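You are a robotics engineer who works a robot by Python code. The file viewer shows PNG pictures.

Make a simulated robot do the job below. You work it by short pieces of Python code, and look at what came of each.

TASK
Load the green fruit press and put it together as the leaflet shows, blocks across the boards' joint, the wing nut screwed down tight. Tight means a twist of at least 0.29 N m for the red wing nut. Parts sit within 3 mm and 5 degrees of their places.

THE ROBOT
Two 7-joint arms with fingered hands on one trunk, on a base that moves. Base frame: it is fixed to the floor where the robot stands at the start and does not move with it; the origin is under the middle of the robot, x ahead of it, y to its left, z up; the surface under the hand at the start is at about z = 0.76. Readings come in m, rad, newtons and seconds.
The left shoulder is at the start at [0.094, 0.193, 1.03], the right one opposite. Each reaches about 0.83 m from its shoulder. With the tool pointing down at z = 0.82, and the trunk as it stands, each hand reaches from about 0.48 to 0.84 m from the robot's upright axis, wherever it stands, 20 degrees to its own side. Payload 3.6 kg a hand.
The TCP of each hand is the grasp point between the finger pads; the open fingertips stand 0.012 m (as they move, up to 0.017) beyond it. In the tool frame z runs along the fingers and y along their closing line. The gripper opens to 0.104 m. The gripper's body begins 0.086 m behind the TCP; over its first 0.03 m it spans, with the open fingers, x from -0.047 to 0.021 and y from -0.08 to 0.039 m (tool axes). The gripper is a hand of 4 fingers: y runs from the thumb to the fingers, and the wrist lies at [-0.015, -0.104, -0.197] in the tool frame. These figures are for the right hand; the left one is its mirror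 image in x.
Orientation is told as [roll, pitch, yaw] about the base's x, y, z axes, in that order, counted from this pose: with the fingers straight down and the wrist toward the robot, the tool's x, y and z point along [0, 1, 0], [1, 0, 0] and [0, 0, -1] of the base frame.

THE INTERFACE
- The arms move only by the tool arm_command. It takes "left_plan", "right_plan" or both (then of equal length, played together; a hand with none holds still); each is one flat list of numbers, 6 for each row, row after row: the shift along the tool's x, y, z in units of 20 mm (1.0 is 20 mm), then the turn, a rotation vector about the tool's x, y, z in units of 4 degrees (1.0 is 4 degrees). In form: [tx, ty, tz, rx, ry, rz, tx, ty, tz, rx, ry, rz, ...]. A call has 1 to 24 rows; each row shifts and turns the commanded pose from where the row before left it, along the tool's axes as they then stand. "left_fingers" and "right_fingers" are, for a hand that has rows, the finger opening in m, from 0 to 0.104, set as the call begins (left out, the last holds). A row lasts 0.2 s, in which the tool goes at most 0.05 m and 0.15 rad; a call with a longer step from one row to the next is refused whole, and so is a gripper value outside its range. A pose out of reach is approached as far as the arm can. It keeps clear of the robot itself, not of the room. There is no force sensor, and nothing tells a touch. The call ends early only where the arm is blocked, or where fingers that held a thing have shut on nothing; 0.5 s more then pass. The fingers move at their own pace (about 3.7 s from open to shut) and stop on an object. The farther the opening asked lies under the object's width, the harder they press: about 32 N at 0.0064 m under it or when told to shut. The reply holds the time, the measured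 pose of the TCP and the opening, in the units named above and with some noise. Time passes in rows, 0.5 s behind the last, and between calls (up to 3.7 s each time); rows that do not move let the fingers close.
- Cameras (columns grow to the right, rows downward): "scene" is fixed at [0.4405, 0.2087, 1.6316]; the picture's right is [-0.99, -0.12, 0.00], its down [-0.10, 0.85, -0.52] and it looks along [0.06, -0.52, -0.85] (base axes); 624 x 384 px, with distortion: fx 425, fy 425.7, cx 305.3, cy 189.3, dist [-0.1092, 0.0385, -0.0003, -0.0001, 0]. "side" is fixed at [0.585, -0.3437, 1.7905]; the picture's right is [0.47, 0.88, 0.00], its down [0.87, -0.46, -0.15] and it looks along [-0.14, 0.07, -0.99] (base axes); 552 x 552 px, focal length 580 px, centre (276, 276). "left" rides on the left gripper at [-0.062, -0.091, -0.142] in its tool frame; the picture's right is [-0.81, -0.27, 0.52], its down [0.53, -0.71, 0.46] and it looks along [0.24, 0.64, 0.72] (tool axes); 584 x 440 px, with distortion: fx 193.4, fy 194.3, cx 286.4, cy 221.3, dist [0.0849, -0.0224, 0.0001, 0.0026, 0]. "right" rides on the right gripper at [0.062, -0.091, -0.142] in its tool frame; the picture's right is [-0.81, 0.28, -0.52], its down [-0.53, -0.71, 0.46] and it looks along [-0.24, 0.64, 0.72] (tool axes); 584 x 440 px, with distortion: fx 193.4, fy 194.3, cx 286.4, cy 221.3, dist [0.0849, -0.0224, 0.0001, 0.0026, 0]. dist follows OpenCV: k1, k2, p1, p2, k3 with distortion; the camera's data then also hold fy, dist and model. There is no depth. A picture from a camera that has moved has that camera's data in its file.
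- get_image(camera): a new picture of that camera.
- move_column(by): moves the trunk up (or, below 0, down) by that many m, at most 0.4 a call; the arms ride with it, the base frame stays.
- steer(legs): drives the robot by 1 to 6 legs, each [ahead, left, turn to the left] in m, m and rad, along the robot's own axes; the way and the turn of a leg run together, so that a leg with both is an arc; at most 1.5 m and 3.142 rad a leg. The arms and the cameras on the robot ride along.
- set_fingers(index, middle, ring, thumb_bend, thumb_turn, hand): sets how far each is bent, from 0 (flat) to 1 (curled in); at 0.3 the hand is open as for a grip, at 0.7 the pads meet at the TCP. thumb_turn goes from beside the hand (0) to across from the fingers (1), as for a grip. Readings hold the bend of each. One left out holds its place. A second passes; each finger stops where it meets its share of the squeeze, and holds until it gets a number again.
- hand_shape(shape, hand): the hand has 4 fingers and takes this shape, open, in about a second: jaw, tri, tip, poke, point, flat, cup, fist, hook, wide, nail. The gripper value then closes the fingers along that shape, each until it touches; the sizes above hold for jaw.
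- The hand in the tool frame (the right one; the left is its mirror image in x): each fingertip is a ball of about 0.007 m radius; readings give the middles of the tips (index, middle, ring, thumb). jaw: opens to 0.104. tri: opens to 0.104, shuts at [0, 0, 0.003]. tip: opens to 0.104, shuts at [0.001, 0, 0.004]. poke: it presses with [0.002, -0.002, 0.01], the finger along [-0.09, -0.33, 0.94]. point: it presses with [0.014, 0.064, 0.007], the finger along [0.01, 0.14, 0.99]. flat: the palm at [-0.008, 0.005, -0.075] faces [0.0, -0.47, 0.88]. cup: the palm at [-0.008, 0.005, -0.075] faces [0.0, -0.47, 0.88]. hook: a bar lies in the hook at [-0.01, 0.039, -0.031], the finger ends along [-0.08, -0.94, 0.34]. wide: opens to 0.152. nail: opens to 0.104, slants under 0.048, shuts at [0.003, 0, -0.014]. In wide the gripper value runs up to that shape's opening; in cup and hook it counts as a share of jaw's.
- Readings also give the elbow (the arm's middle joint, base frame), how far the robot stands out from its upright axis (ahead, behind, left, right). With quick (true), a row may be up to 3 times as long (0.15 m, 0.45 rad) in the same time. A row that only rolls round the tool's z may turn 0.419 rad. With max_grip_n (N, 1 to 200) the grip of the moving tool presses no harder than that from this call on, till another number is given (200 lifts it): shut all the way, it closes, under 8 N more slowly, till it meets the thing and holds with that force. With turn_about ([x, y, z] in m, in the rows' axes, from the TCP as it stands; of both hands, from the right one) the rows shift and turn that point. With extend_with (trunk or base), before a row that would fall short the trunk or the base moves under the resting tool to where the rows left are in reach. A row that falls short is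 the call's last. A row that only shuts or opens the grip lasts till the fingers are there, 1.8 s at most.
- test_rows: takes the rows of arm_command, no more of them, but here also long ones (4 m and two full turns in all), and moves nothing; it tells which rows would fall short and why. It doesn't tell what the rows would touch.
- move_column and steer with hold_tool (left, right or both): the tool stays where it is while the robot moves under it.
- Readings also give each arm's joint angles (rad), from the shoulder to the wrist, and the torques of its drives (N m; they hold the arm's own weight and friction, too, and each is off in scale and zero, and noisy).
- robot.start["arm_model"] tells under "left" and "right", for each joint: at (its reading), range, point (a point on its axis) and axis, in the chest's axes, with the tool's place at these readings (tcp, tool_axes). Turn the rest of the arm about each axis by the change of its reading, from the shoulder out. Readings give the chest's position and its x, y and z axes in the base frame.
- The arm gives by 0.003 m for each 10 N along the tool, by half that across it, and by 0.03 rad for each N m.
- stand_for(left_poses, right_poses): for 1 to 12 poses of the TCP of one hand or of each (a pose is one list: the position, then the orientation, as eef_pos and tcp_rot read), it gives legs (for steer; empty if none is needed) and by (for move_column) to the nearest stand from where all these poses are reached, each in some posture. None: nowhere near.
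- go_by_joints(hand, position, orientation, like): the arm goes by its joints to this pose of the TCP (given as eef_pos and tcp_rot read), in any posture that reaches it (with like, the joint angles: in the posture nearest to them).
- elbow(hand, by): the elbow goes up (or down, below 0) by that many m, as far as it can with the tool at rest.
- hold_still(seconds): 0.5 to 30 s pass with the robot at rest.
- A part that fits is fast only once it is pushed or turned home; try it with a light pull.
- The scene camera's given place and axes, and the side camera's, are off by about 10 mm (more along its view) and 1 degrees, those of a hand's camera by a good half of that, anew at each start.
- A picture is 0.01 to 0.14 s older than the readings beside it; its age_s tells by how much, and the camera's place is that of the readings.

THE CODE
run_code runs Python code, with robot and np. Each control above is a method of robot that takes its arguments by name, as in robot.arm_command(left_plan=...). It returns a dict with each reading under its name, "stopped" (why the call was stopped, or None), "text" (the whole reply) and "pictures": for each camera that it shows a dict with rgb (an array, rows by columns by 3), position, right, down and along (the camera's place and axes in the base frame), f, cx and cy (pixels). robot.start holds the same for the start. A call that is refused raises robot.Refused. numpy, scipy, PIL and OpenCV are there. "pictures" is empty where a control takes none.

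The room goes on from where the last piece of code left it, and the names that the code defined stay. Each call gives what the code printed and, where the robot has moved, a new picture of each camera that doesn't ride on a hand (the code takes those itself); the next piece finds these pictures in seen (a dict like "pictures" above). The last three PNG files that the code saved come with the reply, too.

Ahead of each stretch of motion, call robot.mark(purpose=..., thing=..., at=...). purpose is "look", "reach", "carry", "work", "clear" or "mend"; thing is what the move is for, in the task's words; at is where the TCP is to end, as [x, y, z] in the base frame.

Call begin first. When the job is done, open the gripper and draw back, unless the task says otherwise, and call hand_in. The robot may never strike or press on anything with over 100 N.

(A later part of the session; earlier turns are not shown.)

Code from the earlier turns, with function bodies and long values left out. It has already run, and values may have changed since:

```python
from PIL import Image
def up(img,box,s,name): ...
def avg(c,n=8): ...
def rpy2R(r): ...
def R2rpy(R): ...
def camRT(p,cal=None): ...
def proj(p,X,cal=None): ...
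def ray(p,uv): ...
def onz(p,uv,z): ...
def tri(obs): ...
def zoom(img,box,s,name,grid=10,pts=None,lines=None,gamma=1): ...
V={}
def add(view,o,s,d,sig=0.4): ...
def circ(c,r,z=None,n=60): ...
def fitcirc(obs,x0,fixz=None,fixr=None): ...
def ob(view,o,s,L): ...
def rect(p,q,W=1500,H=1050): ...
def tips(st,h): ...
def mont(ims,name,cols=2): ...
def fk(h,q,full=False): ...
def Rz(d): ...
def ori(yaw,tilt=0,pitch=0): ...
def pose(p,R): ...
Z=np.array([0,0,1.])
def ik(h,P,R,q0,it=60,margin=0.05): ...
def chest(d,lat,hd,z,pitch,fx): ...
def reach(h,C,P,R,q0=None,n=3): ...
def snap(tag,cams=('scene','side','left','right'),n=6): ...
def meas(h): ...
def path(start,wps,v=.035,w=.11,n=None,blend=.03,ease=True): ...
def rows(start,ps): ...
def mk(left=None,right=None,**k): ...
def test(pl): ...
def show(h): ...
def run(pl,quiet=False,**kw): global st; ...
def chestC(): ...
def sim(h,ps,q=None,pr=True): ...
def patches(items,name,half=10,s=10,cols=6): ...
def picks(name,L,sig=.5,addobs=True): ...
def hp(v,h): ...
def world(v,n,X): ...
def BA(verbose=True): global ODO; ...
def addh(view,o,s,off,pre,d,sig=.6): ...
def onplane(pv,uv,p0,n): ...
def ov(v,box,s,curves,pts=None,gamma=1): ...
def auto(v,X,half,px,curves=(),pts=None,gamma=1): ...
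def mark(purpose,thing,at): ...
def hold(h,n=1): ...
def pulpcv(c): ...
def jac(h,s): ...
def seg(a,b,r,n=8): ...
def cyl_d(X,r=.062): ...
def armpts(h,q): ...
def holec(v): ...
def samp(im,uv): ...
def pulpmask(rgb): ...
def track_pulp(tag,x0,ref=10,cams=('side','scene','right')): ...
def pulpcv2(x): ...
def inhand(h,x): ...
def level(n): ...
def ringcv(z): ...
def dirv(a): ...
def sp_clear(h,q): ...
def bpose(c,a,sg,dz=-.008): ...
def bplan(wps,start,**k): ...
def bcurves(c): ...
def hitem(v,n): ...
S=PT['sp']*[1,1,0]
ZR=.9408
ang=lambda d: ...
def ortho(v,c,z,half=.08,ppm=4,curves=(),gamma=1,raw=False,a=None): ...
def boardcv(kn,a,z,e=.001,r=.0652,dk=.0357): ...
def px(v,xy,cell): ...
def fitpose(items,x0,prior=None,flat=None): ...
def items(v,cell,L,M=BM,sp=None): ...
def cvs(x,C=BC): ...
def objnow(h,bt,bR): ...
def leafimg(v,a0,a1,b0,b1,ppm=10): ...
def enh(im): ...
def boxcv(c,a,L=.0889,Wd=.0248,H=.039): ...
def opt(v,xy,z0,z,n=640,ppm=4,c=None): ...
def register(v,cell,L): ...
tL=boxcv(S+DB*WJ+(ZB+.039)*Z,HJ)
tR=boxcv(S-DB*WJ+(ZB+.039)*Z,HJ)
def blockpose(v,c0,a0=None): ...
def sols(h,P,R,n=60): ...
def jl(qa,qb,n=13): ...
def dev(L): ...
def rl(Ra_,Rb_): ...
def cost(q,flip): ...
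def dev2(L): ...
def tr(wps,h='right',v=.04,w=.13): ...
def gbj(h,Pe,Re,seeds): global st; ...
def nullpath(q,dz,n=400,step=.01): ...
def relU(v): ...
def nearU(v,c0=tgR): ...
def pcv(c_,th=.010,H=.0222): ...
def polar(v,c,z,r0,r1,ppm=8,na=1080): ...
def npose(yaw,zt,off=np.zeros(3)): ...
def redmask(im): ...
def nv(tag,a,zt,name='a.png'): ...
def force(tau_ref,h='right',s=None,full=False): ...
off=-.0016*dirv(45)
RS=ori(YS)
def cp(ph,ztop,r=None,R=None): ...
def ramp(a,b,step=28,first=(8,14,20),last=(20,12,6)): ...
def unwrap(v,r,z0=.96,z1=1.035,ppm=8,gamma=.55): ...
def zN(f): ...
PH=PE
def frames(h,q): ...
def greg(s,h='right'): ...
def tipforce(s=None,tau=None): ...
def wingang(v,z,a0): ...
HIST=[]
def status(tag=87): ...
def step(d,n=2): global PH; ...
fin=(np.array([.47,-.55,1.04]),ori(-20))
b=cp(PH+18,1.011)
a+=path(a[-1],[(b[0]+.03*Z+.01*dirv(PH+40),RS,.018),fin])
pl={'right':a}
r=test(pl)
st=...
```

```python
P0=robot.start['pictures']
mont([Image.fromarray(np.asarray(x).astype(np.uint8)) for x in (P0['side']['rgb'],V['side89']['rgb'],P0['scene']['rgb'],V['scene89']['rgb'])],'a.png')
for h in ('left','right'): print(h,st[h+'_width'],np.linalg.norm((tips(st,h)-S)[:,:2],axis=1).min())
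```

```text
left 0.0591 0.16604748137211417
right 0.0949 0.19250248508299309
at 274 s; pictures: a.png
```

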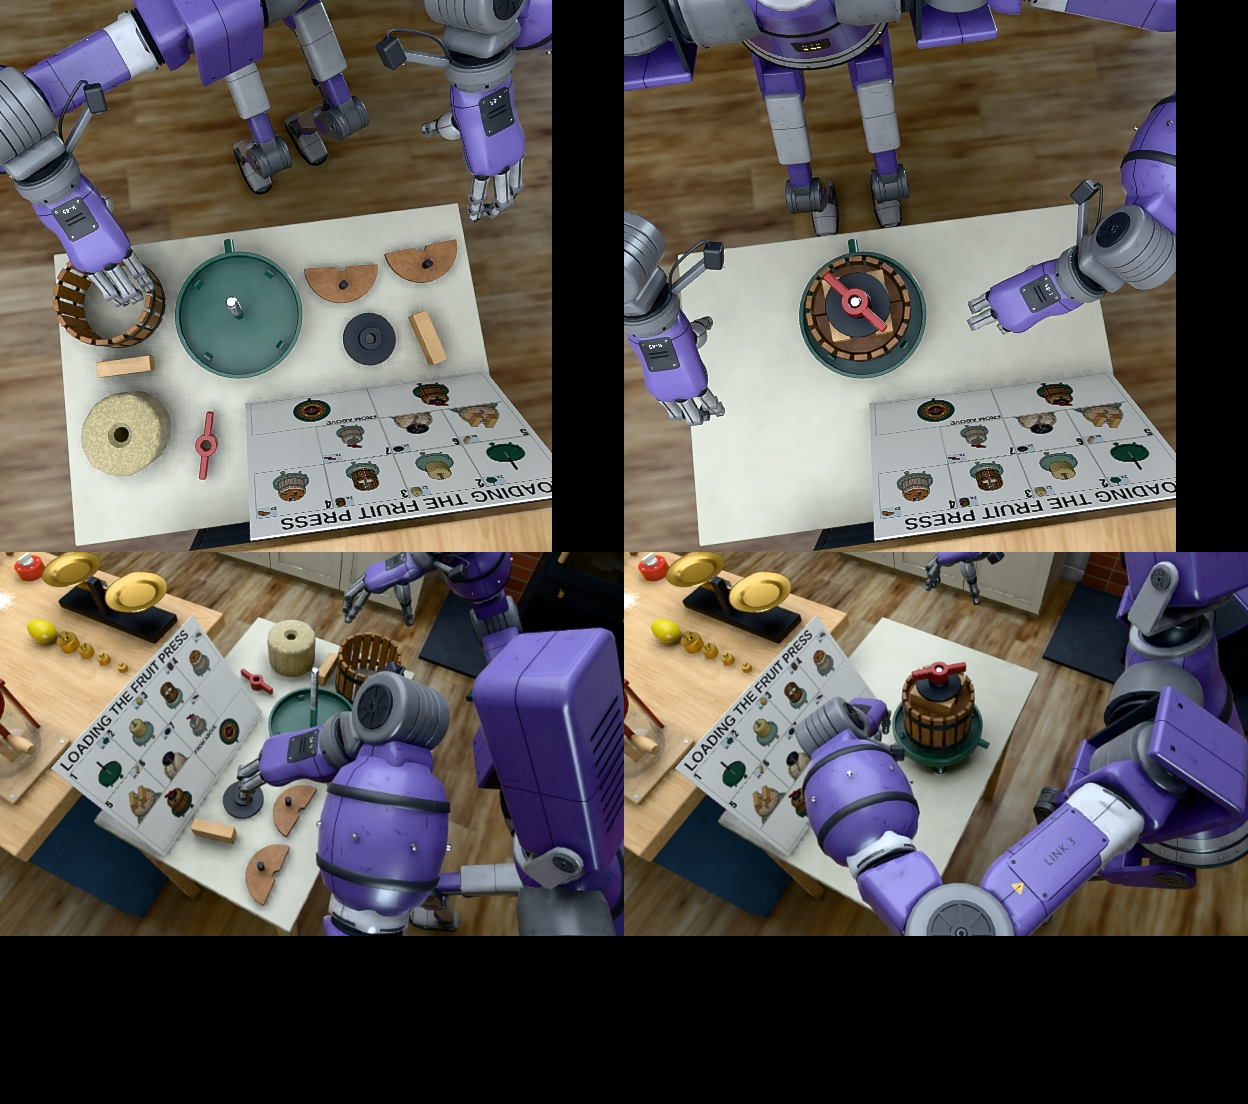

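Request:
hand_in()

```text
Handed in.
```

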